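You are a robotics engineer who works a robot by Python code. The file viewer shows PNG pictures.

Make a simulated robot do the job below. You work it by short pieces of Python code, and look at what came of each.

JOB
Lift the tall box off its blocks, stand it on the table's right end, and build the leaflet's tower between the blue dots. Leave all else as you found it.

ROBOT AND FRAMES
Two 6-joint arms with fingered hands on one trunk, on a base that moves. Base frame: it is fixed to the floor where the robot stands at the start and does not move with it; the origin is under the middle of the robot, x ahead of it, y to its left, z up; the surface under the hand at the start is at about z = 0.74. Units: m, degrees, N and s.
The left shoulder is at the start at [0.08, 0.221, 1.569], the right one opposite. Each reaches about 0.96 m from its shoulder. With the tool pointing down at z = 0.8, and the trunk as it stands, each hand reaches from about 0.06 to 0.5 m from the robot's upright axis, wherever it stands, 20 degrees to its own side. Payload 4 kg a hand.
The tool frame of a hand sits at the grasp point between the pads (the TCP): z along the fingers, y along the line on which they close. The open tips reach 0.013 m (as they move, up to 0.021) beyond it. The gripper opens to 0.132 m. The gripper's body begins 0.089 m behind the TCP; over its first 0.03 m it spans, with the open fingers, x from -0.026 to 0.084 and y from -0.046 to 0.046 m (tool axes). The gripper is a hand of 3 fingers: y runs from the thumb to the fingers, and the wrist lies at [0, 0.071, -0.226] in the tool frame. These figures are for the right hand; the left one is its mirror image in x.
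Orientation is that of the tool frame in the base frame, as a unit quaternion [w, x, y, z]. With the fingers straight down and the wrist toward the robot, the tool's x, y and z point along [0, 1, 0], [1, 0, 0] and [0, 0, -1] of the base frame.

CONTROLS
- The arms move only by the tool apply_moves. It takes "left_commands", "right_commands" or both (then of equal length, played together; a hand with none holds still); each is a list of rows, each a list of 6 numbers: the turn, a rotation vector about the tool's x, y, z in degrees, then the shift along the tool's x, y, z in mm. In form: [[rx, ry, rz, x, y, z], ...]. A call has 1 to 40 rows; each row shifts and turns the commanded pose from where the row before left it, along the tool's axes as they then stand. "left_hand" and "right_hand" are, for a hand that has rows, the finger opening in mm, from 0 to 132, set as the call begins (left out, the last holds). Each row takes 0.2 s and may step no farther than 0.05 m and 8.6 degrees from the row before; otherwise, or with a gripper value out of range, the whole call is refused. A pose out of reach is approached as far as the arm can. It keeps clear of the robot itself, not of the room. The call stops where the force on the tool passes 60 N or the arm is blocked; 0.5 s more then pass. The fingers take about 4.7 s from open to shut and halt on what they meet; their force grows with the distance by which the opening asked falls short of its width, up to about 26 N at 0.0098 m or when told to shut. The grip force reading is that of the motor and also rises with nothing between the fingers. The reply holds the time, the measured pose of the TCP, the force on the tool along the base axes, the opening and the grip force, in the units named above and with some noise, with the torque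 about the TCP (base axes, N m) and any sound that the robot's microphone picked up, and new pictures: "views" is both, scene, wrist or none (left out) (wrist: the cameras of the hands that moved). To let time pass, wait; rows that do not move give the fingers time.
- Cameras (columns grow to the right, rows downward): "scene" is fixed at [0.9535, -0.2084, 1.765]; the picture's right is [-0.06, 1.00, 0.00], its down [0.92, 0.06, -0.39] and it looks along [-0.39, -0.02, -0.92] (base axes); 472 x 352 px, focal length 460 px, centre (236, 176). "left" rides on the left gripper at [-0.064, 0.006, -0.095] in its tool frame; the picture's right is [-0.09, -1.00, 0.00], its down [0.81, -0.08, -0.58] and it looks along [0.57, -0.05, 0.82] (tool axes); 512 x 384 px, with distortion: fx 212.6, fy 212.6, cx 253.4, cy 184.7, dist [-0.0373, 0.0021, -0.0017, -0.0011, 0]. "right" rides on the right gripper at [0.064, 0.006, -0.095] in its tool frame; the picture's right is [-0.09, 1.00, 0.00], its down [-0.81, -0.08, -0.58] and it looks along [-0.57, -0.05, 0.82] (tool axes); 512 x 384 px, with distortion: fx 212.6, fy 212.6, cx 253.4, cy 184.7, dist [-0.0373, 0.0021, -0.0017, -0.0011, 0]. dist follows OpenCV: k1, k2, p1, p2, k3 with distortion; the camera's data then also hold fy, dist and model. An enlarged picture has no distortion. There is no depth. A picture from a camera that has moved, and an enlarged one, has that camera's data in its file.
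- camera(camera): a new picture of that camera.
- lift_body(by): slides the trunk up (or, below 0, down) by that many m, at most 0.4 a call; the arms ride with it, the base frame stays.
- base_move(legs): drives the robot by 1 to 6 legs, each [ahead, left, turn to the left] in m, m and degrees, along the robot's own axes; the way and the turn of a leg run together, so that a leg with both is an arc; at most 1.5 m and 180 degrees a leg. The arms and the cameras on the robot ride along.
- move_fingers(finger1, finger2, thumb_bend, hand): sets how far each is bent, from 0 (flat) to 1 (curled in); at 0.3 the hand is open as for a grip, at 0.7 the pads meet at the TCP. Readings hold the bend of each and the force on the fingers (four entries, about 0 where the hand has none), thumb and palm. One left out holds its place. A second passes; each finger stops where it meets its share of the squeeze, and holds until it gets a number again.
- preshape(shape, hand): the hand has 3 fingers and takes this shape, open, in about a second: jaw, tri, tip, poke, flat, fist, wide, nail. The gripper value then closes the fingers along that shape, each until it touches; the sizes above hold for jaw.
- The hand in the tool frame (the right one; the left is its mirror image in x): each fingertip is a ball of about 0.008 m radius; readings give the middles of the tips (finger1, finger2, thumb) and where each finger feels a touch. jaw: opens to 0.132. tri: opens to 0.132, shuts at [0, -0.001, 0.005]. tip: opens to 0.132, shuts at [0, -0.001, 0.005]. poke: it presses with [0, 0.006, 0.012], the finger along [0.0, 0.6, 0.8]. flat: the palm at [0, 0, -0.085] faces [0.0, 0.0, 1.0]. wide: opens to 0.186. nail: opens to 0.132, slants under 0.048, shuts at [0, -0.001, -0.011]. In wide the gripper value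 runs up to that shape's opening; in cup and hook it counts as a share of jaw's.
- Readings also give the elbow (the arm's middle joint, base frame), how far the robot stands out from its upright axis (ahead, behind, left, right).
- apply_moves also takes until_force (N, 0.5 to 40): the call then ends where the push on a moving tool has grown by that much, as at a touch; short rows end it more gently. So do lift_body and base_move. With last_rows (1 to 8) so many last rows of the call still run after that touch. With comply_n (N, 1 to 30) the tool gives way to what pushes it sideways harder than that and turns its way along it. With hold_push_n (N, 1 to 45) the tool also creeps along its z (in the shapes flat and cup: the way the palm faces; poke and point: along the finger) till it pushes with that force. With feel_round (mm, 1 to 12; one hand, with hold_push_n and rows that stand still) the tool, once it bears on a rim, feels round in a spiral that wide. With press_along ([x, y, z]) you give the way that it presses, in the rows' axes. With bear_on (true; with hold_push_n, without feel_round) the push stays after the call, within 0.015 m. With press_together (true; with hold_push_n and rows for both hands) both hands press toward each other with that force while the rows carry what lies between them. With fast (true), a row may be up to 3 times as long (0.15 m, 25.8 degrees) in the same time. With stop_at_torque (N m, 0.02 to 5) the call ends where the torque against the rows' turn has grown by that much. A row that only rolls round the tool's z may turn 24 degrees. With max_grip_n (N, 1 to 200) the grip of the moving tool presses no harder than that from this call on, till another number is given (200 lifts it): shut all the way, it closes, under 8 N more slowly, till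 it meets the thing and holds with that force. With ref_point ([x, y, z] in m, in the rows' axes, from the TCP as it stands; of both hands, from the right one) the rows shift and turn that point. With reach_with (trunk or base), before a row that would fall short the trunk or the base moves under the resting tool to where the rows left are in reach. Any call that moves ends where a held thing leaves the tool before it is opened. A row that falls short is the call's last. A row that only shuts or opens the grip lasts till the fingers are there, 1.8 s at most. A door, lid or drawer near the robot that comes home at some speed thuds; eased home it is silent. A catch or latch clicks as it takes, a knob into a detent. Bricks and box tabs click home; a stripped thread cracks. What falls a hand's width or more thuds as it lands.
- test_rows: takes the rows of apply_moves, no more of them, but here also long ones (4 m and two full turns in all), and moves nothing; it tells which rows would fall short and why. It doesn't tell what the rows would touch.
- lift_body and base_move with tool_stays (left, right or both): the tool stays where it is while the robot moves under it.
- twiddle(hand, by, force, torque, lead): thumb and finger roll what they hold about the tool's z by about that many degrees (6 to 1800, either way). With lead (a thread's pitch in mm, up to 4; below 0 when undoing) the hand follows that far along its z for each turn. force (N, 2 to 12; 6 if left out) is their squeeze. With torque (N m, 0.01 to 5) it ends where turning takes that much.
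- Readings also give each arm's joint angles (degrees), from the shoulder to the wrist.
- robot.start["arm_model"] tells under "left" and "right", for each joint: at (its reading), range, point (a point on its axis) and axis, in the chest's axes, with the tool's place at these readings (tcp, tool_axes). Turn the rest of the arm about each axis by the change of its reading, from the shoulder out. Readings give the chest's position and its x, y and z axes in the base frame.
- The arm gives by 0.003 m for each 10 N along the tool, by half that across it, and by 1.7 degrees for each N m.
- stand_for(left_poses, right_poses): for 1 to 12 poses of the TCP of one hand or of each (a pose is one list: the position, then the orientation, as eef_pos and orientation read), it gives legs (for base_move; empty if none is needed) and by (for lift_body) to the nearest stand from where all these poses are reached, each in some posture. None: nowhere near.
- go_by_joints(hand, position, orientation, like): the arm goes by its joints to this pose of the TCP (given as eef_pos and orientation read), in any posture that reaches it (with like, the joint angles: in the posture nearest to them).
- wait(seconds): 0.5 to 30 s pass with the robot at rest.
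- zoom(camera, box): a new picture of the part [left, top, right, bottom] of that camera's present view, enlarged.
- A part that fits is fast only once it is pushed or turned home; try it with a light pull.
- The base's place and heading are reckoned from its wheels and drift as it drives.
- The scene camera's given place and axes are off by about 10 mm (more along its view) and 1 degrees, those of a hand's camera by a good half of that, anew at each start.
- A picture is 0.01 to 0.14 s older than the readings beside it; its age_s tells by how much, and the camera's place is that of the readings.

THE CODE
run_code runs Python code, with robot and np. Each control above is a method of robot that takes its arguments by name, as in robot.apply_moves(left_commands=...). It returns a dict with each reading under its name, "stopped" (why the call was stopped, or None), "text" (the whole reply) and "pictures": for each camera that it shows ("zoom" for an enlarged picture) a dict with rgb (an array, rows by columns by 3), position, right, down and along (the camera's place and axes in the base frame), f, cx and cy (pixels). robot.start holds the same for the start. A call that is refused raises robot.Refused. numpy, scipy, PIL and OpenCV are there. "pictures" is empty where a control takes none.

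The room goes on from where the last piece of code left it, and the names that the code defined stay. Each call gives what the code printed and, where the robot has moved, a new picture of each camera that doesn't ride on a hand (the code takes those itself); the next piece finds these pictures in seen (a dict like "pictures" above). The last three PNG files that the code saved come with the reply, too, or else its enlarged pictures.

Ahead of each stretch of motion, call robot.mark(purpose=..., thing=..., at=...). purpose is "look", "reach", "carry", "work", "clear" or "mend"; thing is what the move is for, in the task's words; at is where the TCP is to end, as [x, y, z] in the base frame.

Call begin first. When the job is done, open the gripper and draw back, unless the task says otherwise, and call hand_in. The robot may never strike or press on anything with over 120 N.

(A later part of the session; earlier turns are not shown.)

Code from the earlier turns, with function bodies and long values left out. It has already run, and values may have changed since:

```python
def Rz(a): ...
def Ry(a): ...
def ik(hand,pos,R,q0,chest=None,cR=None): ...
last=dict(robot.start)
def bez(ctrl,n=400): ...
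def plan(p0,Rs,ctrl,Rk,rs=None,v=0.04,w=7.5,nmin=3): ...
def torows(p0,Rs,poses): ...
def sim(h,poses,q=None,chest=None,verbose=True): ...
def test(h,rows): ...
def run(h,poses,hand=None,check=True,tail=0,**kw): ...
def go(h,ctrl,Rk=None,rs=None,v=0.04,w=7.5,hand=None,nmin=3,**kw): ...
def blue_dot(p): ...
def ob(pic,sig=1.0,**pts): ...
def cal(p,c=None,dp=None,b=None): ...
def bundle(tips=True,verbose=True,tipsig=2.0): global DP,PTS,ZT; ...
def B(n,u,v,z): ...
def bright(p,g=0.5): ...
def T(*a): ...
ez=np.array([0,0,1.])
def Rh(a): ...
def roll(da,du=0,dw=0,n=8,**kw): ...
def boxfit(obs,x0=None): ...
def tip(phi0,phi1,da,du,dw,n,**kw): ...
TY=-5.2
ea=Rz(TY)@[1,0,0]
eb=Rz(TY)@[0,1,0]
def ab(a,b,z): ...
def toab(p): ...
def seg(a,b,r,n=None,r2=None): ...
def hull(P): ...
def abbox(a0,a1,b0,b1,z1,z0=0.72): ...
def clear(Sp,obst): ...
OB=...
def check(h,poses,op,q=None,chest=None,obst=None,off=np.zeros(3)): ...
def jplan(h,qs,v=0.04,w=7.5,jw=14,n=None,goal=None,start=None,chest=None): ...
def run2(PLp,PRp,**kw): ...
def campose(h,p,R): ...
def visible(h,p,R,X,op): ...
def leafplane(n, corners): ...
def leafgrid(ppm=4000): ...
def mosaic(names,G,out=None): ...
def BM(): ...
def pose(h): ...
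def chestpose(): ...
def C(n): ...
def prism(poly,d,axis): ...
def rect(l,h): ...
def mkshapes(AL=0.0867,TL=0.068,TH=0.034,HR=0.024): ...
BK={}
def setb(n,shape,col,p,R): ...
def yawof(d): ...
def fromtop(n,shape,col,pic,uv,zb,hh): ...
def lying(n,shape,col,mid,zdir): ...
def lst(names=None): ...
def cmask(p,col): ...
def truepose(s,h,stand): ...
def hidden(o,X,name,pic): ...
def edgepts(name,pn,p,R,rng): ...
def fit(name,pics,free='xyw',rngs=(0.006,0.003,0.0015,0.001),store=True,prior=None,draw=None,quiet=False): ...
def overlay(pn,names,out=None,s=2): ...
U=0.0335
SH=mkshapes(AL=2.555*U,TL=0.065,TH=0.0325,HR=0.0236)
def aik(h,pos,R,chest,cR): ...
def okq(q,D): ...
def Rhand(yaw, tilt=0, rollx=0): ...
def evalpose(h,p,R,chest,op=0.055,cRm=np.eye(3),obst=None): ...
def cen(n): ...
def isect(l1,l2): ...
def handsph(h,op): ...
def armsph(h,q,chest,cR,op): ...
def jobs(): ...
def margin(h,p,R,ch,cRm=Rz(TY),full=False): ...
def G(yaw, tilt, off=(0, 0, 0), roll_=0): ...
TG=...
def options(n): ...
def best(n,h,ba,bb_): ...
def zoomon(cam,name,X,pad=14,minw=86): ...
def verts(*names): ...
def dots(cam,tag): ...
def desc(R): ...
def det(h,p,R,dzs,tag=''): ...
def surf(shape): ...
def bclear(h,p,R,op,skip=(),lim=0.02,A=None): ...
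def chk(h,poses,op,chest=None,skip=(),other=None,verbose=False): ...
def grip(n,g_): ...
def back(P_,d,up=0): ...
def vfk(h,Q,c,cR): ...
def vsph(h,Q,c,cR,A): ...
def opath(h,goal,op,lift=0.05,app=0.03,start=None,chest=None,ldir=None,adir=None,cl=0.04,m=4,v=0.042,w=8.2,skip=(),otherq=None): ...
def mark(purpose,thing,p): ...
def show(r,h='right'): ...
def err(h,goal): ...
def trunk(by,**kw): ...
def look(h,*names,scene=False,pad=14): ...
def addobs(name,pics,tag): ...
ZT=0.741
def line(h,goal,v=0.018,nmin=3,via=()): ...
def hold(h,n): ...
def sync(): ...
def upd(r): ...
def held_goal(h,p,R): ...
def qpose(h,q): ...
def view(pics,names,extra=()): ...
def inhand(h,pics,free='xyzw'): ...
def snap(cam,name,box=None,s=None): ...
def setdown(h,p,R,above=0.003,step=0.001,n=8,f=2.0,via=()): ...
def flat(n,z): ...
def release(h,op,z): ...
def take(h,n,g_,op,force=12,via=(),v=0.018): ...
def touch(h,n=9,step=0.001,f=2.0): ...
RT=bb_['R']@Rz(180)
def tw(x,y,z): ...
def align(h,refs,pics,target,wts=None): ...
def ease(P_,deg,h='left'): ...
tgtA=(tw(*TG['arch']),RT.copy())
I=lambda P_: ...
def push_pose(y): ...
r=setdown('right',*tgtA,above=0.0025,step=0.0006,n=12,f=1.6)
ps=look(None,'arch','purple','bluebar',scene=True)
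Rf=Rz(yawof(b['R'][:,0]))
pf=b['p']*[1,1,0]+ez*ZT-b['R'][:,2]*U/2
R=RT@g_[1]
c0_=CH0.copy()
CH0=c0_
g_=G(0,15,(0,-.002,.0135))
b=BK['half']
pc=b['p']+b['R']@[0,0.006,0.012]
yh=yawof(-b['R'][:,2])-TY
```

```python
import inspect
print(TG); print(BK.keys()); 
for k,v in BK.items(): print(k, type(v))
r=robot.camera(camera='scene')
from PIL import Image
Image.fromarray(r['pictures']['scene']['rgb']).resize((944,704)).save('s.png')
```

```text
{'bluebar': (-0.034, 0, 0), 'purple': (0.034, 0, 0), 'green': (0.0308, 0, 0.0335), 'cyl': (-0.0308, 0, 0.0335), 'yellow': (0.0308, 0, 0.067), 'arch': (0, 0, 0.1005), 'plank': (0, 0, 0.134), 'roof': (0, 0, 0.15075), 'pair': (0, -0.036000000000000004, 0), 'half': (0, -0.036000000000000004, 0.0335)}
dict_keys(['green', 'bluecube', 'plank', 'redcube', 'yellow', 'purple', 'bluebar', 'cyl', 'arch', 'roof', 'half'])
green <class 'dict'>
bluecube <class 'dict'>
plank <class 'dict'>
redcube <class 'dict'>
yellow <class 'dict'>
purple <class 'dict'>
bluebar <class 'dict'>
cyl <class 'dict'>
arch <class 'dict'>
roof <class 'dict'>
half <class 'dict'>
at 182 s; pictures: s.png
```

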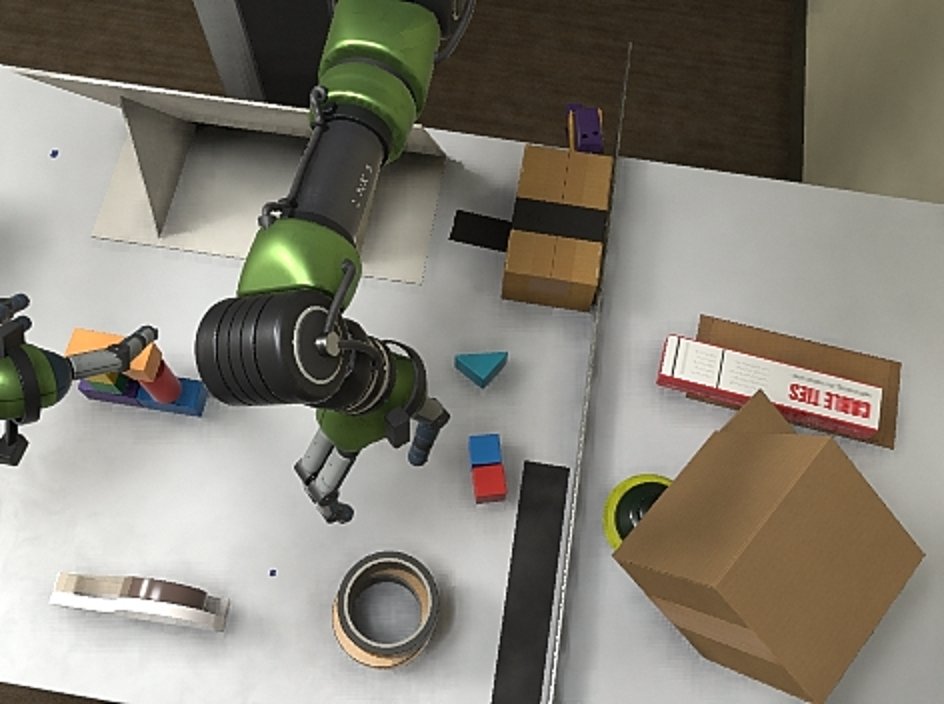

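```python
import dis
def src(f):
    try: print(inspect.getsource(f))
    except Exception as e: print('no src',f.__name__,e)
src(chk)
for k,v in BK.items():
    print(k, {kk:(np.round(toab(vv),4) if kk=='p' else (np.round(vv,3).tolist() if kk=='R' else (vv if not isinstance(vv,(np.ndarray,list,tuple,dict)) else '..'))) for kk,vv in v.items()})
print(SH.keys())
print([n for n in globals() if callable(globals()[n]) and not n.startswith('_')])
```

```text
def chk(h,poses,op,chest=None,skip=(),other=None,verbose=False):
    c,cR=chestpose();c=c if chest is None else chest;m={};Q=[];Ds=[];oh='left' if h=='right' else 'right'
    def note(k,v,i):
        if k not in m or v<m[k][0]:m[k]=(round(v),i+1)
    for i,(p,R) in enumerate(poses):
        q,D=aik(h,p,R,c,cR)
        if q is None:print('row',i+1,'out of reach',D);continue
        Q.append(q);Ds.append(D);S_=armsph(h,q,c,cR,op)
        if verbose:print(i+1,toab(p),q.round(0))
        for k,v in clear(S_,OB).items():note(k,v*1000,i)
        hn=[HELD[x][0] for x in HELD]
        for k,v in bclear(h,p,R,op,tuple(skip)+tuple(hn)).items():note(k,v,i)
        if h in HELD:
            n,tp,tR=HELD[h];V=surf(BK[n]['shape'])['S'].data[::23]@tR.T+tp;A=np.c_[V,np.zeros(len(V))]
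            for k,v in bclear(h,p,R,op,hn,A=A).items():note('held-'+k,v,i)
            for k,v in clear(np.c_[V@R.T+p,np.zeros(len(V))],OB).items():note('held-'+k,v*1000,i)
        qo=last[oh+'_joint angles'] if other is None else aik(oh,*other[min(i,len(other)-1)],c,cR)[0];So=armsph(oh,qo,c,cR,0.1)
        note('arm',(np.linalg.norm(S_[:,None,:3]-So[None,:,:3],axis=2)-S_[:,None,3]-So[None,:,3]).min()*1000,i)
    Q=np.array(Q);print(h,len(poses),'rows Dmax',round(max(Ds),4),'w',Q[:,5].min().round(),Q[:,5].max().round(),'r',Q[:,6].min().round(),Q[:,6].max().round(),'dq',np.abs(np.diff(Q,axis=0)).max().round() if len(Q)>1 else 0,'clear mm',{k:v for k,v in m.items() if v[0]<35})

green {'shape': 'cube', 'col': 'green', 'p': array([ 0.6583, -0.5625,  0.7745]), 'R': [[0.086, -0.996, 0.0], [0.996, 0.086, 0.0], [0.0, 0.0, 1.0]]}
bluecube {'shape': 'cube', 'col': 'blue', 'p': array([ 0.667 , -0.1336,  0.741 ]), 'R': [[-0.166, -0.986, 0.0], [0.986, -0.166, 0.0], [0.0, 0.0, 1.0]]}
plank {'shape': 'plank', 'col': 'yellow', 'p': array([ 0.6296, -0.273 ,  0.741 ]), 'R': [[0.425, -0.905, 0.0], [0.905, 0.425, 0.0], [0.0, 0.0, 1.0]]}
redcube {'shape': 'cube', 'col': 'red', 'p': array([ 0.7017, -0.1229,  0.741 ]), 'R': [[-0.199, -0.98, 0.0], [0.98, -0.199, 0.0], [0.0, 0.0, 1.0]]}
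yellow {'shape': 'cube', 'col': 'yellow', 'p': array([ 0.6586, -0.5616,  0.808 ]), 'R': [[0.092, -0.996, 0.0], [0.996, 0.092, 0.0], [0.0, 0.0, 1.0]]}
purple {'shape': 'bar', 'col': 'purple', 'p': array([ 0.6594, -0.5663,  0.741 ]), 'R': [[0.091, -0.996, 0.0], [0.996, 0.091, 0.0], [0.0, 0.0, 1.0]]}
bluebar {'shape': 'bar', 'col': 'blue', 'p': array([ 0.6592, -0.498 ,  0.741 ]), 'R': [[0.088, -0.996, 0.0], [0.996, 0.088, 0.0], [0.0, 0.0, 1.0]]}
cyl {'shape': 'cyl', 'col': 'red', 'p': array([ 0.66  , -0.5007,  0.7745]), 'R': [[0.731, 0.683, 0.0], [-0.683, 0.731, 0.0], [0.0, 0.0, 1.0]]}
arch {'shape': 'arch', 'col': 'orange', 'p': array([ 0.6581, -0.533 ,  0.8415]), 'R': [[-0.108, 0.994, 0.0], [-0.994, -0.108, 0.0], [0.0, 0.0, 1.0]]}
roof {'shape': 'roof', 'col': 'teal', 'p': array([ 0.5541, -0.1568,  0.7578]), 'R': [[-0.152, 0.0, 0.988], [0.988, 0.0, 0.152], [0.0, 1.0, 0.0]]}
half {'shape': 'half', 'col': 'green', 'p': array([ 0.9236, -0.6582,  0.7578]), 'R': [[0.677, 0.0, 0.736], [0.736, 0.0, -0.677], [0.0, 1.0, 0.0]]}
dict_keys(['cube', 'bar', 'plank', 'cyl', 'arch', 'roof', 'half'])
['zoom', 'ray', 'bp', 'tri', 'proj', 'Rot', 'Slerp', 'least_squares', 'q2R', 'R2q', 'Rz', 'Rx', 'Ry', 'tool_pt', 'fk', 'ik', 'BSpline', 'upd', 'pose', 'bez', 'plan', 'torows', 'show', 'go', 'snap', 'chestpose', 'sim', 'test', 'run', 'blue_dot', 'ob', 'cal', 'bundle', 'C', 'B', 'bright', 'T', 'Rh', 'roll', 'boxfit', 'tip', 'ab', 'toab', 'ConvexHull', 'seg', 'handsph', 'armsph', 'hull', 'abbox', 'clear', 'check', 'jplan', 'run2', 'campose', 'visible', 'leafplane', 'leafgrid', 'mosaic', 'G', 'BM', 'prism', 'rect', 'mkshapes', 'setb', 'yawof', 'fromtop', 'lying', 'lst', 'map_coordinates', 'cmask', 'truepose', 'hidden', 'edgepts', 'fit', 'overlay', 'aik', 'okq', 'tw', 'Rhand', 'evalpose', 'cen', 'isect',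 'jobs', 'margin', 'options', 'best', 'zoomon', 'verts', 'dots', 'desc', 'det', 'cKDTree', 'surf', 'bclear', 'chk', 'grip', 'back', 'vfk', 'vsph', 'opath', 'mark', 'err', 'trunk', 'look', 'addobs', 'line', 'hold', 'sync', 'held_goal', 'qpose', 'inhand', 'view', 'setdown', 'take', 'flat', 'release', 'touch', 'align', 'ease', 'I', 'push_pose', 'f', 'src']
at 182 s; pictures: none, as the robot has not moved
```

```python
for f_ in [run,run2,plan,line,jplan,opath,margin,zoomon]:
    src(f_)
print({k:type(v) for k,v in OB.items()})
for h in ('left','right'): print(h,toab(pose(h)[0]),desc(pose(h)[1]),last[h+'_joint angles'])
```

```text
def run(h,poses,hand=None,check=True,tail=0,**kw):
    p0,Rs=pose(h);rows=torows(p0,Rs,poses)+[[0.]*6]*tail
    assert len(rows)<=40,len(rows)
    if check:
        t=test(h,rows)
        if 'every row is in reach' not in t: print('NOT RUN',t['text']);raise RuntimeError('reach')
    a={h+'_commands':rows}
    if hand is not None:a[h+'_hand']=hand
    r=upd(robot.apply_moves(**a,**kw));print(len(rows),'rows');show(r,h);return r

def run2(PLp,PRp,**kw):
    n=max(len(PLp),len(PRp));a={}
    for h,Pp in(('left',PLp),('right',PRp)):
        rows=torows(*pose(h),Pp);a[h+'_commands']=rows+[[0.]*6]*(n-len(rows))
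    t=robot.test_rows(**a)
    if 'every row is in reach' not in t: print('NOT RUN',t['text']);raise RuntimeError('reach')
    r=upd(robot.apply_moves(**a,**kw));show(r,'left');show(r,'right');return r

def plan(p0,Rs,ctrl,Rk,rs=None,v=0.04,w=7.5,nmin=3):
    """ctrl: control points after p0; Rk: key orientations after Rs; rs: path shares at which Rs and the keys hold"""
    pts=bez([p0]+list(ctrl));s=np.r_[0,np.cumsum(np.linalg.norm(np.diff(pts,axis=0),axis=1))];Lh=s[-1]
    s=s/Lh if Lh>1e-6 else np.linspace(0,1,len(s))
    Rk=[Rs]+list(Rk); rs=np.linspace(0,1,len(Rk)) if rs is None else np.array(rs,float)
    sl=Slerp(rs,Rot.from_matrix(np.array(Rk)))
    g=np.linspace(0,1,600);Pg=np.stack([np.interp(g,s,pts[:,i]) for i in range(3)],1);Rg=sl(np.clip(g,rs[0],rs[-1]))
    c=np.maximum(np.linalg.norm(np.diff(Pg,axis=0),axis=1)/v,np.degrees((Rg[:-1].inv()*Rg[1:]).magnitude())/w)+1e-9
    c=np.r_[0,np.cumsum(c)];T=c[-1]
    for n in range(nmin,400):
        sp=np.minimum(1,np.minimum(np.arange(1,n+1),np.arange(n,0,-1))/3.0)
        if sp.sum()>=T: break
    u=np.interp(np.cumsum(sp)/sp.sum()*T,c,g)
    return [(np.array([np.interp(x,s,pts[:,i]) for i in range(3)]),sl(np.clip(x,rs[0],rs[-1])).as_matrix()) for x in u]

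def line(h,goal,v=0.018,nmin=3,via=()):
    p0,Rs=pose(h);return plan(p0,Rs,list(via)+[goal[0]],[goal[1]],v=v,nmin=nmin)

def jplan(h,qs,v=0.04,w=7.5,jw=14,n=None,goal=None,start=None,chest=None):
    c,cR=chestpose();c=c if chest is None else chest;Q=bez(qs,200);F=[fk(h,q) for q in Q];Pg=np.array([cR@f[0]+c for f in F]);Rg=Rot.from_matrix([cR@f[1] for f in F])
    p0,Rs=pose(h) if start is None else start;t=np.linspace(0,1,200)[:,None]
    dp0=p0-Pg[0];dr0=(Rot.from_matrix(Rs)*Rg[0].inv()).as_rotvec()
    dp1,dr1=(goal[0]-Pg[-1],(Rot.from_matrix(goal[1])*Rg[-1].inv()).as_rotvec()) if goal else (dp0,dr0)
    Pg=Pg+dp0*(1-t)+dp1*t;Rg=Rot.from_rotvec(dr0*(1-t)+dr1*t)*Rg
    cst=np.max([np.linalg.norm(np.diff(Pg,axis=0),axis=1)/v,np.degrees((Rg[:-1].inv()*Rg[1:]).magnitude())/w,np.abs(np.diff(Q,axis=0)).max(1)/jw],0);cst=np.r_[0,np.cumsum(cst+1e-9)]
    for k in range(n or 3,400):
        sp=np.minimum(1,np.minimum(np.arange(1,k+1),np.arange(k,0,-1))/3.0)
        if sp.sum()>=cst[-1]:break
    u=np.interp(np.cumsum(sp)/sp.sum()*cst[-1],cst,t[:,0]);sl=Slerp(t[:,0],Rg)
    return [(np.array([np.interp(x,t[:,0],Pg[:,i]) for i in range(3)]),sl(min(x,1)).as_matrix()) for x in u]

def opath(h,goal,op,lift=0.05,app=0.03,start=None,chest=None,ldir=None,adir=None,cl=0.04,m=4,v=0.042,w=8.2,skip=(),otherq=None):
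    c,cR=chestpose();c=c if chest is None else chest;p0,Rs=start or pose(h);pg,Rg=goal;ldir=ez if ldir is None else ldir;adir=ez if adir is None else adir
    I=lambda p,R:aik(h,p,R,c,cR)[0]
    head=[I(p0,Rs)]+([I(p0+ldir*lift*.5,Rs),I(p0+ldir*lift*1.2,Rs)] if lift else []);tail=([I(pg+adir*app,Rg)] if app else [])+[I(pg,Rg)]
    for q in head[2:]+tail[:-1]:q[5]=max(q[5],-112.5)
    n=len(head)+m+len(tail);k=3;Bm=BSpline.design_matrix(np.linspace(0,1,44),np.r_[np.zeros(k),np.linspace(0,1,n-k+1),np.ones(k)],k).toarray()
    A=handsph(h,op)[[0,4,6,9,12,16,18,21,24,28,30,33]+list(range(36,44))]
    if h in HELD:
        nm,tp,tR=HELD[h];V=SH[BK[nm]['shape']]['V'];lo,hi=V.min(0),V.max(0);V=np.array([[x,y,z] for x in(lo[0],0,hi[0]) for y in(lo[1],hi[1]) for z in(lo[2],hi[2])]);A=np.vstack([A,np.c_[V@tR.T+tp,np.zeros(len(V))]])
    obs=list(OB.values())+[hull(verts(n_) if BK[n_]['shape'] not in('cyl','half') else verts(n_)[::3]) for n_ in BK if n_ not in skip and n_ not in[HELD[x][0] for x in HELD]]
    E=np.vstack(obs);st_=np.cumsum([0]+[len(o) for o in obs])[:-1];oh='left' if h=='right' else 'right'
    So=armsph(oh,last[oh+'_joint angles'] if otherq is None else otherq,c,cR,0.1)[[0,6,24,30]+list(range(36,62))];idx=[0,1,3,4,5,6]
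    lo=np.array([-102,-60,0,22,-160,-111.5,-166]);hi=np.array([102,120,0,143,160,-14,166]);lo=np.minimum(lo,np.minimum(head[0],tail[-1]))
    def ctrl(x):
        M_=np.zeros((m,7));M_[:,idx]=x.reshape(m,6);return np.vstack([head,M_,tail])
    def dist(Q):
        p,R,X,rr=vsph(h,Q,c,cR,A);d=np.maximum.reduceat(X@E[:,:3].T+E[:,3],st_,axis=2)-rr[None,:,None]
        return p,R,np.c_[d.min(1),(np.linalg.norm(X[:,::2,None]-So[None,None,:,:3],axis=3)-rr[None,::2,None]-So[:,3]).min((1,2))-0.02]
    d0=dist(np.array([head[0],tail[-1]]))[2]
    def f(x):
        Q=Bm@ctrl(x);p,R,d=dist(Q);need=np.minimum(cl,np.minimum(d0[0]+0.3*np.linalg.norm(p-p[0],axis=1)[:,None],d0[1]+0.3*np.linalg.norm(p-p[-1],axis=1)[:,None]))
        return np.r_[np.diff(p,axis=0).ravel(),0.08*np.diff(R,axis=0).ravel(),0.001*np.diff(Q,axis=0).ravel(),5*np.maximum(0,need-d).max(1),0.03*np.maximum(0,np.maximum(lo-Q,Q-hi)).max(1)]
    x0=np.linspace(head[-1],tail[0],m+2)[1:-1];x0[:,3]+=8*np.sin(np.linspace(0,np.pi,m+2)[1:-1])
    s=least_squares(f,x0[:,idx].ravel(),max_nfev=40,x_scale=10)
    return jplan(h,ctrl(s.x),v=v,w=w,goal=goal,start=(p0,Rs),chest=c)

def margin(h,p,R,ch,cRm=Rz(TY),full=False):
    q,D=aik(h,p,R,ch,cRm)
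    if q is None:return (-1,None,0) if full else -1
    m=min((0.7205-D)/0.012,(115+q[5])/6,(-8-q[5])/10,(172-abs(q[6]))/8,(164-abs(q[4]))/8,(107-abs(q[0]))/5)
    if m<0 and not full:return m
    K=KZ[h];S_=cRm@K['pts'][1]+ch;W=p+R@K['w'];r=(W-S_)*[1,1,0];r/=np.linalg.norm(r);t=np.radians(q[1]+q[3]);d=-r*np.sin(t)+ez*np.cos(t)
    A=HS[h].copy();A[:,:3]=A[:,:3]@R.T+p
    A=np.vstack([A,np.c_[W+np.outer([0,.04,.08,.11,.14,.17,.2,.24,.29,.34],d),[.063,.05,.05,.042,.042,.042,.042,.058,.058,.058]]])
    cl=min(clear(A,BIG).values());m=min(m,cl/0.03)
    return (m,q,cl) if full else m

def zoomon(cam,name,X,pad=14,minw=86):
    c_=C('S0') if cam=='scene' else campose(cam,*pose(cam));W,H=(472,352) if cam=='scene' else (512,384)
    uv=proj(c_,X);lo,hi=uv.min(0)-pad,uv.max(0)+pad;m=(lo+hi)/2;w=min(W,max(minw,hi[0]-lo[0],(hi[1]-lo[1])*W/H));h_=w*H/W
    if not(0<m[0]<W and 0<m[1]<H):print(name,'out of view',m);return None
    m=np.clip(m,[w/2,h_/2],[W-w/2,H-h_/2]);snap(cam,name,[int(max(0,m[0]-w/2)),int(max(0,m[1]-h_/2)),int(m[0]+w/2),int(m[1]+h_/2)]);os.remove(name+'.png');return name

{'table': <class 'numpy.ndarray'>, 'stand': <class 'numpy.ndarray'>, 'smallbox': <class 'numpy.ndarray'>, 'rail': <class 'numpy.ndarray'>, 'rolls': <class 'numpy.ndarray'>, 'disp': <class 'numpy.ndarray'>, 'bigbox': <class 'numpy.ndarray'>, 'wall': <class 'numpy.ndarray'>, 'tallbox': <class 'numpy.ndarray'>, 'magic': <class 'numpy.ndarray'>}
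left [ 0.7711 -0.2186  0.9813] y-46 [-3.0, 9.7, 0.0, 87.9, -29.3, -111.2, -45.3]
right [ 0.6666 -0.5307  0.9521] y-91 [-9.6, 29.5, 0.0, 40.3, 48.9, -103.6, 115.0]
at 182 s; pictures: none, as the robot has not moved
```

```python
gpl=G(0,0,(0,0,.0115));P_=grip('plank',gpl);det('left',*P_,[0],'plank pick')
Tp=(tw(*TG['plank']),RT@Rz(180));det('left',Tp[0]+Tp[1]@gpl[0],Tp[1]@gpl[1],[0],'plank place')
g2=G(180,0,(0,0,.0115));det('left',*grip('plank',g2),[0],'plank pick alt');det('left',Tp[0]+Tp[1]@g2[0],Tp[1]@g2[1],[0],'plank place alt')
for y in (0,180,-179):
  for rl in (0,8,-8): det('left',tw(*TG['roof'])+ez*0.0175,Rhand(y,0,rl),[-0.015,0],f'roof place {y} {rl}')
print('lean dir for roll +20:',toab(-Rhand(14,0,20)[:,2]),' tilt +20:',toab(-Rhand(14,20,0)[:,2]))
pr=BK['roof']['p']+BK['roof']['R'][:,2]*0.0125+ez*0.012
for rl in (-20,-10,0,10,20): det('left',pr,Rhand(14,0,rl),[-0.015,0,0.02,0.05],f'roof pick {rl}')
ph=BK['half']['p']+BK['half']['R'][:,2]*0.012+ez*0.012
for t in (0,-15,-25):
  for rl in (-10,0,10): det('right',ph,Rhand(142.6,t,rl),[0.08,0.1,0.12,0.14],f'half pick {t} {rl}')
```

```text
plank pick y70: [0 e49 w-80 r49 c43] 
plank place y90: [0 e76 w-64 r110 c84] 
plank pick alt y-110: [0 e58 w-65 r-70 c22] 
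plank place alt y-90: [0 e53 w-105 r-45 c109] 
roof place 0 0 y0: [-0.015 e51 w-109 r35 c131] [0 e55 w-112 r36 c117] 
roof place 0 8 y0: [-0.015 e34 w-109 r31 c132] [0 e41 w-113 r33 c132] 
roof place 0 -8 y0: [-0.015 e61 w-106 r37 c120] [0 e65 w-108 r38 c108] 
roof place 180 0 y180: [-0.015 e79 w-57 r-123 c87] [0 e82 w-60 r-125 c83] 
roof place 180 8 y180: [-0.015 e80 w-54 r-114 c71] [0 e83 w-56 r-116 c69] 
roof place 180 -8 y180: [-0.015 e76 w-61 r-130 c103] [0 e79 w-64 r-131 c93] 
roof place -179 0 y181: [-0.015 e79 w-58 r-122 c87] [0 e82 w-60 r-124 c83] 
roof place -179 8 y181: [-0.015 e80 w-55 r-113 c71] [0 e83 w-57 r-115 c70] 
roof place -179 -8 y181: [-0.015 e76 w-62 r-129 c103] [0 e79 w-64 r-130 c93] 
lean dir for roll +20: [0.3319 0.0827 0.9397]  tilt +20: [ 0.0827 -0.3319  0.9397]
roof pick -20 y14: [-0.015 e68 w-80 r-5 c10] [0 e73 w-83 r-5 c8] [0.02 e78 w-87 r-6 c7] [0.05 e86 w-92 r-6 c-1] 
roof pick -10 y14: [-0.015 e61 w-90 r-4 c25] [0 e66 w-93 r-5 c18] [0.02 e72 w-97 r-5 c11] [0.05 e80 w-103 r-5 c5] 
roof pick 0 y14: [-0.015 e49 w-96 r-4 c37] [0 e55 w-100 r-4 c35] [0.02 e62 w-105 r-4 c27] [0.05 e71 w-111 r-5 c9] 
roof pick 10 y14: [-0.015 e25 w-95 r-3 c45] [0 e37 w-102 r-3 c45] [0.02 e47 w-109 r-4 c39] [0.05 e59 w-116 r-4 c11] 
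roof pick 20 y14: [0.05 e39 w-117 r-4 c38] 
half pick 0 -10 y143: 
half pick 0 0 y143: 
half pick 0 10 y143: [0.14 e32 w-43 r-100 c25] 
half pick -15 -10 y145: [0.14 e28 w-35 r-132 c67] 
half pick -15 0 y143: [0.12 e34 w-30 r-114 c58] [0.14 e43 w-36 r-119 c42] 
half pick -15 10 y140: [0.1 e30 w-27 r-83 c44] [0.12 e41 w-31 r-95 c34] [0.14 e48 w-34 r-102 c12] 
half pick -25 -10 y147: [0.12 e23 w-23 r-143 c66] [0.14 e36 w-31 r-142 c58] 
half pick -25 0 y143: [0.1 e28 w-17 r-114 c55] [0.12 e40 w-23 r-121 c36] [0.14 e48 w-29 r-125 c16] 
half pick -25 10 y138: [0.08 e18 w-16 r-44 c37] [0.1 e36 w-19 r-79 c37] [0.12 e45 w-23 r-92 c19] [0.14 e52 w-26 r-101 c-8]
at 182 s; pictures: none, as the robot has not moved
```

```python
GL=back(grip('plank',gpl),0.04)
GR=(ph+ez*0.18,Rhand(142.6,-15,0))
c,cR=chestpose()
qR=aik('right',*GR,c,cR)[0];qL=aik('left',*GL,c,cR)[0];print(qR.round(),qL.round())
PL=opath('left',GL,0.085,lift=0,app=0.04,otherq=qR)
chk('left',PL,0.085,verbose=True,other=[GR])
PR=opath('right',GR,0.07,lift=0,app=0,otherq=qL)
chk('right',PR,0.108,verbose=True,other=PL)
```

```text
[  -2.   26.    0.   57.  -21.  -45. -125.] [  7.   1.   0.  65.  35. -88.  55.]
1 [ 0.768  -0.2197  0.9766] [  -3.   10.    0.   87.  -28. -111.  -42.]
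2 [ 0.7615 -0.222   0.967 ] [  -3.    9.    0.   87.  -25. -111.  -37.]
3 [ 0.7516 -0.2256  0.9525] [  -2.    8.    0.   86.  -20. -111.  -28.]
4 [ 0.7418 -0.2293  0.9388] [  -2.    7.    0.   85.  -16. -112.  -20.]
5 [ 0.7322 -0.2328  0.9268] [  -1.    6.    0.   84.  -11. -111.  -12.]
6 [ 0.7226 -0.2362  0.9161] [  -1.    5.    0.   83.   -6. -111.   -4.]
7 [ 0.713  -0.2396  0.9058] [  -0.    5.    0.   82.   -1. -111.    4.]
8 [ 0.7031 -0.2433  0.8951] [   0.    5.    0.   81.    3. -111.   11.]
9 [ 0.6932 -0.2474  0.8827] [   1.    4.    0.   79.    8. -109.   18.]
10 [ 0.6834 -0.2515  0.8694] [   2.    4.    0.   77.   13. -107.   25.]
11 [ 0.6739 -0.2551  0.8576] [   3.    4.    0.   75.   17. -105.   31.]
12 [ 0.6646 -0.2583  0.8486] [   4.    3.    0.   74.   21. -102.   37.]
13 [ 0.6553 -0.2615  0.8426] [   4.    2.    0.   74.   25. -100.   43.]
14 [ 0.6461 -0.2652  0.8369] [  5.   1.   0.  74.  29. -97.  49.]
15 [ 0.6371 -0.2696  0.8275] [  6.   0.   0.  72.  32. -94.  54.]
16 [ 0.6313 -0.2726  0.8104] [  7.   1.   0.  69.  35. -90.  56.]
17 [ 0.6296 -0.273   0.797 ] [  7.   1.   0.  65.  35. -88.  55.]
left 17 rows Dmax 0.646 w -112.0 -88.0 r -42.0 56.0 dq 8.0 clear mm {}
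1 [ 0.6711 -0.5317  0.9504] [ -10.   32.    0.   36.   48. -103.  111.]
2 [ 0.6794 -0.534   0.9474] [ -11.   33.    0.   35.   45. -103.  106.]
3 [ 0.6912 -0.5381  0.9434] [ -11.   34.    0.   34.   42. -104.   99.]
4 [ 0.7025 -0.5425  0.9397] [ -12.   35.    0.   34.   39. -105.   92.]
5 [ 0.7136 -0.547   0.9363] [ -13.   35.    0.   35.   36. -106.   85.]
6 [ 0.7245 -0.5515  0.9333] [ -13.   35.    0.   36.   33. -107.   78.]
7 [ 0.7352 -0.5558  0.9306] [ -13.   34.    0.   38.   30. -109.   70.]
8 [ 0.7457 -0.56    0.9282] [ -13.   33.    0.   40.   27. -110.   62.]
9 [ 0.7558 -0.5641  0.9263] [ -13.   32.    0.   43.   23. -111.   55.]
10 [ 0.7656 -0.5683  0.9248] [ -13.   31.    0.   45.   20. -111.   46.]
11 [ 0.7753 -0.5725  0.9235] [ -13.   30.    0.   48.   16. -112.   38.]
12 [ 0.7851 -0.577   0.9225] [ -13.   29.    0.   50.   12. -111.   30.]
13 [ 0.7948 -0.5816  0.9218] [ -12.   27.    0.   52.    9. -110.   21.]
14 [ 0.8042 -0.5864  0.9215] [ -12.   26.    0.   54.    5. -109.   13.]
15 [ 0.8134 -0.5912  0.9215] [ -11.   26.    0.   56.    1. -107.    4.]
16 [ 0.8222 -0.596   0.9219] [ -11.   25.    0.   57.   -2. -105.   -4.]
17 [ 0.8304 -0.6007  0.9226] [ -10.   24.    0.   58.   -6. -103.  -12.]
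18 [ 0.8382 -0.6054  0.9235] [ -10.   24.    0.   59.   -9. -100.  -21.]
19 [ 0.8456 -0.6099  0.9247] [ -9.  23.   0.  60. -12. -97. -28.]
20 [ 0.8528 -0.6144  0.9261] [ -8.  23.   0.  60. -14. -94. -36.]
21 [ 0.8597 -0.6187  0.9277] [ -8.  23.   0.  60. -16. -90. -44.]
22 [ 0.8667 -0.6229  0.9295] [ -7.  23.   0.  60. -18. -87. -52.]
23 [ 0.8737 -0.6271  0.9315] [ -6.  23.   0.  60. -20. -83. -59.]
24 [ 0.8806 -0.6314  0.9336] [ -6.  24.   0.  60. -21. -79. -66.]
25 [ 0.8874 -0.6357  0.9357] [ -5.  24.   0.  59. -22. -75. -74.]
26 [ 0.894  -0.6401  0.9378] [ -4.  24.   0.  59. -23. -70. -81.]
27 [ 0.9006 -0.6446  0.9398] [ -4.  25.   0.  58. -23. -66. -88.]
28 [ 0.9071 -0.6491  0.9418] [ -3.  25.   0.  58. -23. -62. -95.]
29 [ 0.9137 -0.6535  0.9438] [  -3.   25.    0.   58.  -23.  -58. -102.]
30 [ 0.9202 -0.6579  0.9457] [  -3.   26.    0.   57.  -23.  -53. -110.]
31 [ 0.9267 -0.6619  0.9477] [  -3.   26.    0.   57.  -22.  -49. -117.]
32 [ 0.931  -0.6643  0.9491] [  -2.   26.    0.   57.  -22.  -46. -122.]
33 [ 0.9331 -0.6654  0.9498] [  -2.   26.    0.   57.  -21.  -45. -125.]
right 33 rows Dmax 0.708 w -112.0 -45.0 r -125.0 111.0 dq 9.0 clear mm {}
at 182 s; pictures: none, as the robot has not moved
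```

```python
Th=tw(*TG['half'])
for t in (-10,-15,-20):
  det('right',Th+ez*0.018,Rhand(90,t,0),[-0.015,0,0.02,0.04],f'half place {t}')
for (a,b) in [(0.90,-0.68),(0.86,-0.70),(0.82,-0.72),(0.88,-0.74)]:
  for y in (165,180,195,210):
    det('right',ab(a,b,0.772),Rhand(y,0,40),[0.04,0.07,0.1,0.125],f'tip {a} {b}')
    det('right',ab(a,b,0.758)+0.03*Rz(y+TY)[:,0],Rhand(y-90,-15,0),[0.04,0.07,0.1,0.125],f'      regrip')
```

```text
half place -10 y90: [-0.015 e54 w-84 r-36 c34] [0 e59 w-87 r-38 c26] [0.02 e65 w-90 r-40 c21] [0.04 e71 w-93 r-42 c17] 
half place -15 y90: [-0.015 e56 w-83 r-30 c30] [0 e61 w-85 r-33 c23] [0.02 e67 w-89 r-35 c14] [0.04 e73 w-92 r-38 c5] 
half place -20 y90: [-0.015 e57 w-81 r-25 c14] [0 e62 w-84 r-27 c11] [0.02 e68 w-87 r-30 c8] [0.04 e73 w-90 r-32 c1] 
tip 0.9 -0.68 y165: [0.1 e40 w-32 r-39 c-5] [0.125 e51 w-28 r-50 c-32] 
      regrip y75: [0.125 e29 w-77 r-44 c22] 
tip 0.9 -0.68 y180: [0.07 e21 w-36 r-1 c41] [0.1 e44 w-22 r-3 c-10] [0.125 e54 w-16 r-4 c-40] 
      regrip y90: [0.1 e31 w-64 r-53 c33] [0.125 e43 w-70 r-60 c26] 
tip 0.9 -0.68 y-165: [0.1 e40 w-30 r36 c-6] [0.125 e51 w-26 r48 c-22] 
      regrip y105: [0.07 e18 w-47 r-56 c47] [0.1 e41 w-56 r-69 c47] [0.125 e50 w-60 r-75 c11] 
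tip 0.9 -0.68 y-150: [0.1 e26 w-47 r45 c15] [0.125 e43 w-44 r58 c0] 
      regrip y120: [0.07 e29 w-38 r-75 c53] [0.1 e45 w-45 r-86 c38] [0.125 e54 w-49 r-92 c4] 
tip 0.86 -0.7 y165: [0.07 e38 w-34 r-30 c1] [0.1 e53 w-28 r-42 c-24] [0.125 e61 w-25 r-53 c-45] 
      regrip y75: [0.07 e18 w-68 r-36 c35] [0.1 e41 w-77 r-46 c35] [0.125 e50 w-82 r-51 c11] 
tip 0.86 -0.7 y180: [0.07 e41 w-28 r3 c-9] [0.1 e55 w-19 r5 c-33] [0.125 e63 w-14 r7 c-35] 
      regrip y90: [0.07 e37 w-63 r-54 c47] [0.1 e50 w-69 r-61 c25] [0.125 e58 w-73 r-65 c-4] 
tip 0.86 -0.7 y-165: [0.07 e37 w-37 r33 c4] [0.1 e52 w-31 r46 c-17] [0.125 e61 w-28 r56 c-20] 
      regrip y105: [0.04 e27 w-46 r-58 c51] [0.07 e45 w-53 r-69 c37] [0.1 e56 w-58 r-75 c4] [0.125 e63 w-62 r-80 c-12] 
tip 0.86 -0.7 y-150: [0.07 e17 w-54 r37 c-5] [0.1 e43 w-48 r55 c-5] [0.125 e53 w-46 r64 c-12] 
      regrip y120: [0.04 e33 w-35 r-74 c53] [0.07 e48 w-41 r-86 c32] [0.1 e58 w-47 r-93 c-2] [0.125 e65 w-51 r-97 c-17] 
tip 0.82 -0.72 y165: [0.04 e34 w-39 r-21 c4] [0.07 e50 w-30 r-31 c-27] [0.1 e61 w-25 r-41 c-45] [0.125 e69 w-22 r-52 c-44] 
      regrip y75: [0.04 e27 w-67 r-38 c53] [0.07 e45 w-75 r-46 c36] [0.1 e56 w-80 r-51 c2] [0.125 e63 w-84 r-55 c-13] 
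tip 0.82 -0.72 y180: [0.04 e36 w-35 r7 c2] [0.07 e52 w-26 r11 c-26] [0.1 e63 w-19 r16 c-27] [0.125 e70 w-14 r22 c-28] 
      regrip y90: [0.04 e40 w-60 r-53 c54] [0.07 e53 w-65 r-60 c25] [0.1 e62 w-70 r-65 c-7] [0.125 e69 w-74 r-68 c-31] 
tip 0.82 -0.72 y-165: [0.04 e30 w-44 r29 c8] [0.07 e48 w-37 r41 c-3] [0.1 e60 w-33 r52 c-15] [0.125 e67 w-31 r61 c-18] 
      regrip y105: [0.04 e46 w-49 r-67 c33] [0.07 e57 w-54 r-74 c16] [0.1 e66 w-58 r-80 c-12] [0.125 e72 w-62 r-83 c-35] 
tip 0.82 -0.72 y-150: [0.07 e38 w-54 r49 c-25] [0.1 e52 w-51 r59 c-25] [0.125 e61 w-50 r67 c-25] 
      regrip y120: [0.04 e49 w-37 r-84 c25] [0.07 e59 w-42 r-92 c6] [0.1 e68 w-47 r-98 c-13] [0.125 e74 w-51 r-101 c-33] 
tip 0.88 -0.74 y165: [0.07 e31 w-34 r-20 c26] [0.1 e48 w-25 r-31 c-16] [0.125 e57 w-21 r-42 c-38] 
      regrip y75: [0.1 e33 w-72 r-47 c49] [0.125 e45 w-77 r-53 c23] 
tip 0.88 -0.74 y180: [0.07 e32 w-32 r11 c22] [0.1 e49 w-22 r18 c-17] [0.125 e58 w-16 r26 c-22] 
      regrip y90: [0.07 e27 w-57 r-53 c53] [0.1 e44 w-64 r-62 c40] [0.125 e53 w-68 r-67 c6] 
tip 0.88 -0.74 y-165: [0.07 e21 w-44 r30 c3] [0.1 e43 w-36 r47 c2] [0.125 e54 w-33 r57 c-14] 
      regrip y105: [0.07 e37 w-47 r-70 c51] [0.1 e50 w-53 r-78 c28] [0.125 e58 w-57 r-83 c-3] 
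tip 0.88 -0.74 y-150: [0.1 e28 w-53 r49 c-45] [0.125 e43 w-51 r61 c-45] 
      regrip y120: [0.07 e40 w-36 r-88 c42] [0.1 e52 w-42 r-96 c18] [0.125 e60 w-47 r-101 c-7]
at 182 s; pictures: none, as the robot has not moved
```

```python
mark('reach','yellow plank',grip('plank',gpl)[0])
run2(PL,PR,left_hand=88,right_hand=50);err('left',GL);err('right',GR)
ps=look('left','plank',scene=True);
for p_ in ps: fit('plank',[p_],store=False)
fit('plank',ps[:1]);view(ps,['plank'])
```

```text
left t 188.8 stop None ab [ 0.6304 -0.2741  0.7978] F [0.3, 0.3, 0.0] op 0.0873 ff [0.0, 0.0, 0.1, 0.1, 0.0, 0.0] q [7.0, 1.0, 0.0, 66.0, 35.0, -88.0, 55.0] chest z 1.5683 {}
right t 188.8 stop None ab [ 0.9321 -0.6641  0.9512] F [0.0, 0.5, 0.7] op 0.0501 ff [0.0, 0.0, 0.1, 0.0, 0.0, 0.0] q [-2.0, 25.0, 0.0, 60.0, -21.0, -46.0, -125.0] chest z 1.5683 {}
  err mm [ 0.7 -1.1  0.8] deg [0.  0.  0.1]
  err mm [-1.   1.4  1.4] deg [0.2 0.  0. ]
plank ab [ 0.6303 -0.2733  0.741 ] xyaw 70.1 z [0. 0. 1.] moved mm [ 0.7 -0.4  0. ] n [102] res mm 0.04
plank ab [ 0.6298 -0.2725  0.741 ] xyaw 70.2 z [0. 0. 1.] moved mm [0.2 0.4 0. ] n [36] res mm 0.04
plank ab [ 0.6303 -0.2733  0.741 ] xyaw 70.1 z [0. 0. 1.] moved mm [ 0.7 -0.4  0. ] n [102] res mm 0.04
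at 189 s; pictures: scene, t.png
```

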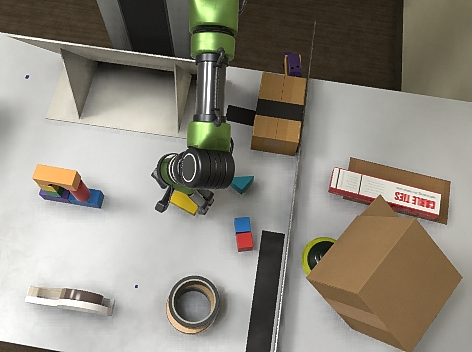

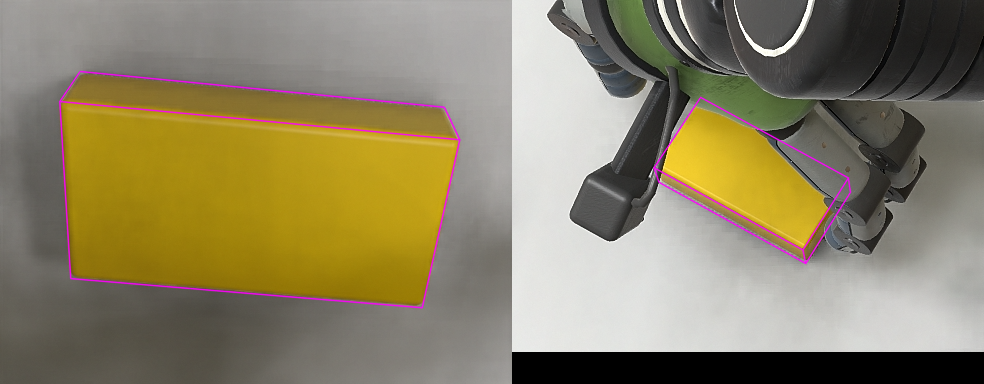

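```python
print({k:v for k,v in last.items() if 'tip' in k})
tips=[v for k,v in last.items() if 'tip' in k and k.startswith('left')][0]
ps=take('left','plank',gpl,88,force=10);view(ps,['plank'])
print({k:v for k,v in last.items() if 'tip' in k})
```

```text
{'left_fingertips': [[-0.012, 0.0501, 0.0062], [0.0122, 0.0514, 0.0053], [0.0002, -0.0527, 0.0037]], 'right_fingertips': [[0.0125, 0.0334, 0.0048], [-0.0122, 0.0326, 0.0053], [-0.0005, -0.0336, 0.004]]}
left 5 rows Dmax 0.6805 w -87.0 -80.0 r 50.0 55.0 dq 5.0 clear mm {'table': (3, 5)}
5 rows
left t 190.2 stop None ab [ 0.6304 -0.2729  0.757 ] F [0.6, 0.0, -0.3] op 0.0873 ff [0.0, 0.0, 0.0, 0.0, 0.1, 0.0] q [7.0, 6.0, 0.0, 52.0, 36.0, -80.0, 50.0] chest z 1.5683 {}
  err mm [0.  0.4 0. ] deg [ 0.  0. -0.]
left t 192.0 stop None ab [ 0.6301 -0.273   0.7568] F [0.3, 0.1, -0.1] op 0.0633 ff [5.0, 5.1, 0.0, 0.0, 10.2, 0.0] q [7.0, 6.0, 0.0, 52.0, 36.0, -80.0, 50.0] chest z 1.5683 {'left_mean force': [0.0, -0.01, 0.02]}
[[-0.0124, 0.0345, 0.0045], [0.0119, 0.035, 0.0053], [0.0005, -0.0325, 0.0037]]
plank ab [ 0.6313 -0.2725  0.741 ] xyaw 70.0 z [0. 0. 1.] moved mm [0.9 0.8 0. ] n [94] res mm 0.08
  in tool [-0.9  0.9 14.9]
{'left_fingertips': [[-0.0115, 0.0402, 0.0055], [0.0122, 0.0403, 0.005], [-0.0005, -0.0405, 0.005]], 'right_fingertips': [[0.0125, 0.0334, 0.0048], [-0.0122, 0.0326, 0.0053], [-0.0005, -0.0336, 0.004]]}
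at 192 s; pictures: scene, t.png
```

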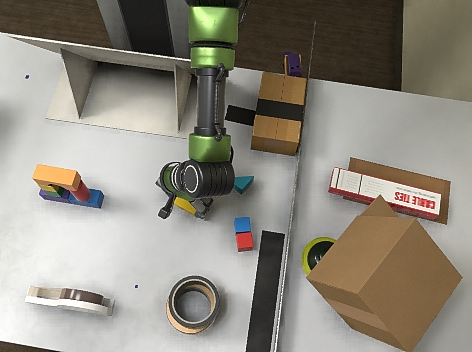

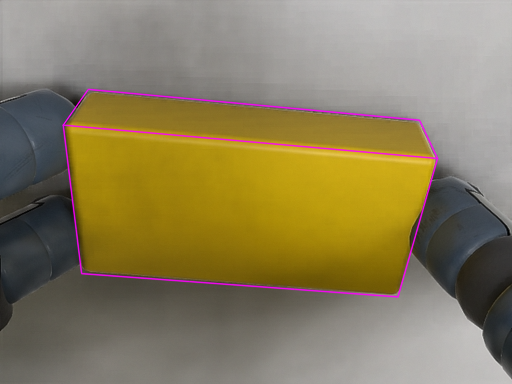

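```python
Tp=((BK['arch']['p']*[1,1,0]*0.6+tw(0,0,0)*[1,1,0]*0.4)+ez*(ZT+4*U),Rz(0.5)@RT@Rz(180))
g_=held_goal('left',*Tp);print(toab(g_[0]),desc(g_[1]))
gh=(g_[0]+ez*0.014,g_[1])
PL=opath('left',gh,0.065,lift=0.05,app=0.035)
chk('left',PL,0.065,verbose=True)
```

```text
[ 0.6577 -0.5337  0.8899] y91
1 [ 0.6308 -0.2733  0.768 ] [  7.   5.   0.  55.  35. -82.  51.]
2 [ 0.6317 -0.2758  0.7949] [  6.   2.   0.  64.  35. -87.  55.]
3 [ 0.6359 -0.2991  0.8278] [  3.  -1.   0.  73.  38. -89.  63.]
4 [ 0.6401 -0.3325  0.8521] [ -1.  -2.   0.  78.  41. -89.  71.]
5 [ 0.6442 -0.3612  0.8816] [ -5.  -3.   0.  84.  44. -89.  79.]
6 [ 0.6492 -0.3898  0.9112] [ -9.  -3.   0.  89.  45. -88.  87.]
7 [ 0.6524 -0.4261  0.9299] [-14.  -2.   0.  91.  45. -84.  95.]
8 [ 0.6542 -0.4672  0.9267] [-21.  -1.   0.  89.  43. -77. 101.]
9 [ 0.657  -0.5085  0.9286] [-28.   2.   0.  87.  38. -72. 110.]
10 [ 0.658  -0.5317  0.9175] [-32.   5.   0.  82.  36. -68. 114.]
11 [ 0.6577 -0.5337  0.9039] [-32.   5.   0.  80.  36. -66. 113.]
left 11 rows Dmax 0.6714 w -89.0 -66.0 r 51.0 114.0 dq 9.0 clear mm {'table': (14, 1), 'held-table': (12, 1), 'arch': (16, 11), 'held-arch': (14, 11)}
at 192 s; pictures: none, as the robot has not moved
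```

```python
mark('carry','yellow plank',g_[0])
run('left',PL);err('left',gh);sync()
ps=look('left','plank','arch',scene=True)
align('left',['arch'],ps,Tp);view(ps,['plank','arch'])
```

```text
11 rows
left t 194.9 stop None ab [ 0.6596 -0.5323  0.9039] F [0.5, 0.3, -0.5] op 0.0629 ff [4.8, 4.7, 0.0, 0.1, 9.4, 0.0] q [-32.0, 4.0, 0.0, 81.0, 37.0, -66.0, 113.0] chest z 1.5683 {}
  err mm [ 1.9  1.4 -0. ] deg [-0.1 -0.1  0.2]
plank ab [ 0.66   -0.5315  0.8885] xyaw 90.6 z [-0.001  0.004  1.   ] moved mm [ 0. -0.  0.] n [93] res mm 0.1
arch ab [ 0.6598 -0.532   0.8415] xyaw -91.0 z [0. 0. 1.] moved mm [1.6 1.  0. ] n [74] res mm 0.08
plank ab [ 0.6585 -0.5322  0.8885] xyaw 90.7 z [-0.001  0.004  1.   ] moved mm [-1.5 -0.8  0. ] n [46] res mm 0.09
arch ab [ 0.6585 -0.5328  0.8415] xyaw -91.0 z [0. 0. 1.] moved mm [0.4 0.2 0. ] n [81] res mm 0.14
to go mm [array([  0.2,  -0.2, -13.5]), array([  0.5,  -0.3, -13.5])] turn [ 0.2  0.  -0. ]
at 195 s; pictures: scene, t.png
```

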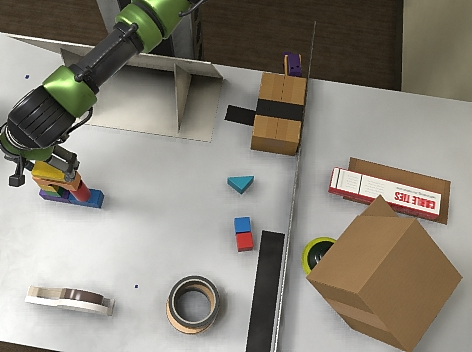

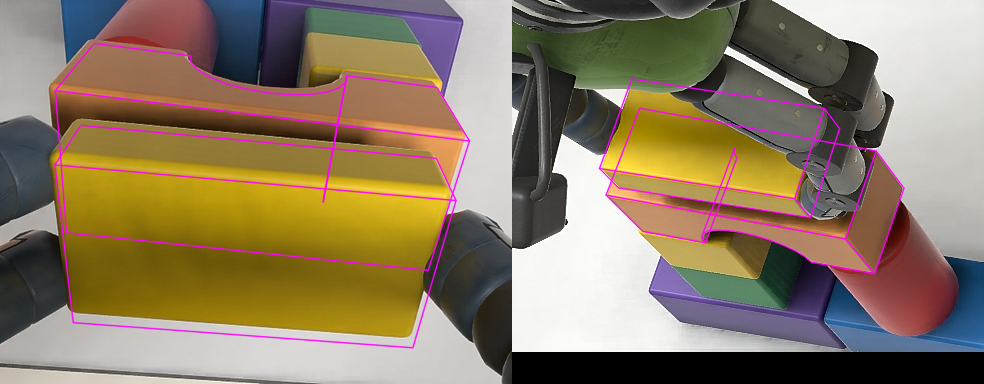

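```python
r=setdown('left',*Tp,above=.0025,step=.0006,n=12,f=1.6);sync()
print(r['left_fingertips'],r.get('left_touch'))
ps=look('left','plank','arch',scene=True)
for p_ in ps: fit('plank',[p_],'xyzw',store=False,rngs=(0.003,0.0015,0.001));fit('arch',[p_],store=False,rngs=(0.003,0.0015,0.001))
view(ps,['plank','arch'])
```

```text
4 rows
left t 196.3 stop None ab [ 0.6559 -0.5325  0.8933] F [-0.2, 0.1, -0.7] op 0.0629 ff [4.7, 4.8, 0.0, 0.0, 9.4, 0.0] q [-32.0, 5.0, 0.0, 79.0, 37.0, -64.0, 112.0] chest z 1.5678 {}
  err mm [-3.5  0.1  3.4] deg [ 0.2 -0.   0. ]
12 rows
left t 197.8 stop stopped in row 5 (left hand): the force on the tool changed by as much ab [ 0.6561 -0.5334  0.892 ] F [0.3, 0.7, -0.2] op 0.0629 ff [4.8, 4.7, 0.0, 0.1, 9.6, 0.1] q [-32.0, 5.0, 0.0, 78.0, 37.0, -64.0, 112.0] chest z 1.5677 {}
  err mm [-3.4 -0.7  2.1] deg [0.2 0.1 0. ]
[[-0.0115, 0.0402, 0.0055], [0.0122, 0.0403, 0.005], [-0.0005, -0.0405, 0.005]] [[-0.0118, 0.0354, 0.005], [0.0122, 0.0355, 0.0045], [-0.0003, -0.0332, 0.0044]]
plank ab [ 0.657  -0.5328  0.8765] xyaw 90.7 z [ 0.002 -0.005  1.   ] moved mm [ 1.8  0.9 -0.1] n [94] res mm 0.08
arch ab [ 0.6582 -0.5323  0.8415] xyaw -90.7 z [0. 0. 1.] moved mm [0.1 0.7 0. ] n [73] res mm 0.08
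plank ab [ 0.6635 -0.5232  0.8958] xyaw 90.7 z [ 0.002 -0.005  1.   ] moved mm [ 8.3 10.5 19.2] n [49] res mm 0.12
arch ab [ 0.6585 -0.5327  0.8415] xyaw -90.6 z [0. 0. 1.] moved mm [0.4 0.3 0. ] n [77] res mm 0.1
at 198 s; pictures: scene, t.png
```

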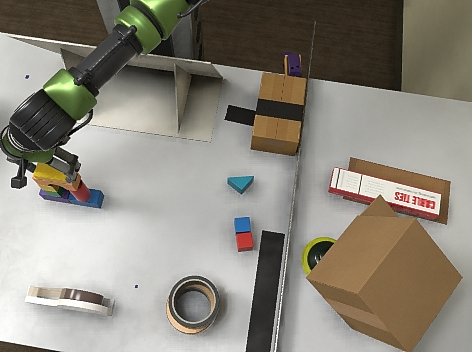

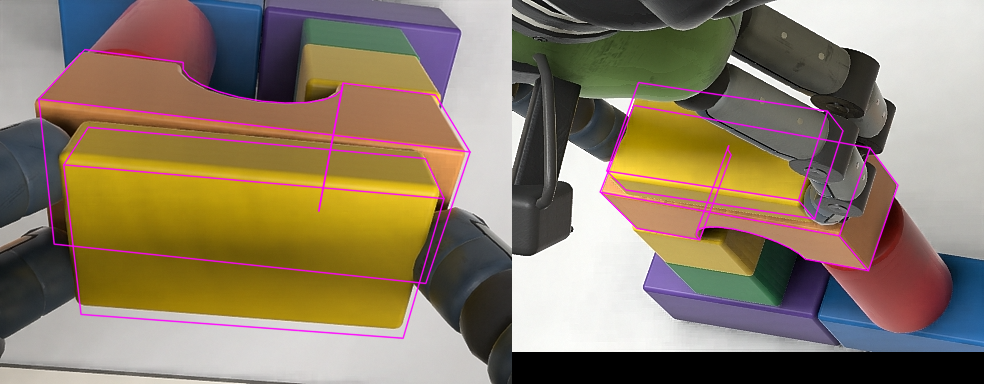

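```python
p_,R_=fit('plank',ps,'xyzw',store=False,rngs=(0.003,0.0015,0.001))
pa_,_=fit('arch',ps,'xyzw',store=False,rngs=(0.003,0.0015,0.001))
print('plank-arch',toab(p_-pa_)*1000)
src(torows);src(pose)
P3=[]
for i in range(5):
    rr=robot.camera(camera='left');P3.append(rr.get('left_eef_pos'))
print(P3)
```

```text
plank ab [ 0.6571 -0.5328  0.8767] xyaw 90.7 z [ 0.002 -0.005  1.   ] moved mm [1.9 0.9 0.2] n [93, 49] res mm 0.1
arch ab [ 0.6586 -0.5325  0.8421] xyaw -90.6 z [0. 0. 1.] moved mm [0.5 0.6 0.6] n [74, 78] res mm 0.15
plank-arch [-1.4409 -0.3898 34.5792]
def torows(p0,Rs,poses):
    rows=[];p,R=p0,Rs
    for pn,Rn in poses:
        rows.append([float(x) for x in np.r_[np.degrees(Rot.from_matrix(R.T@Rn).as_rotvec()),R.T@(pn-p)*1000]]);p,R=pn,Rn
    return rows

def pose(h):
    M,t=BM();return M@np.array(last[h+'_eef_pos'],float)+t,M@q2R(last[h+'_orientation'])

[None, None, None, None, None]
at 198 s; pictures: none, as the robot has not moved
```

```python
p0,Rs=pose('left')
r=run('left',[(p0+ea*min(i,2)*0.0006-ez*(0.0002*min(i,2)+0.0005*max(0,i-2)),Rs) for i in range(1,10)],until_force=2.0);sync()
ps=look('left','plank','arch',scene=True)
p_,R_=fit('plank',ps,'xyzw',store=False,rngs=(0.003,0.0015,0.001))
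pa_,_=fit('arch',ps,'xyzw',store=False,rngs=(0.003,0.0015,0.001))
print('plank-arch',toab(p_-pa_)*1000);view(ps,['plank','arch'])
```

```text
9 rows
left t 199.5 stop stopped in row 6 (left hand): the force on the tool changed by as much ab [ 0.6588 -0.5322  0.8918] F [-0.3, 0.7, 1.0] op 0.063 ff [4.8, 4.9, 0.1, 0.0, 9.6, 0.0] q [-32.0, 5.0, 0.0, 78.0, 37.0, -64.0, 112.0] chest z 1.5677 {}
plank ab [ 0.6595 -0.5323  0.8766] xyaw 90.4 z [ 0.003 -0.004  1.   ] moved mm [ 1.4  0.8 -0.4] n [93, 48] res mm 0.15
arch ab [ 0.6598 -0.5317  0.8439] xyaw -90.6 z [0. 0. 1.] moved mm [1.7 1.4 2.4] n [72, 81] res mm 0.22
plank-arch [-0.2743 -0.6658 32.7164]
at 199 s; pictures: scene, t.png
```

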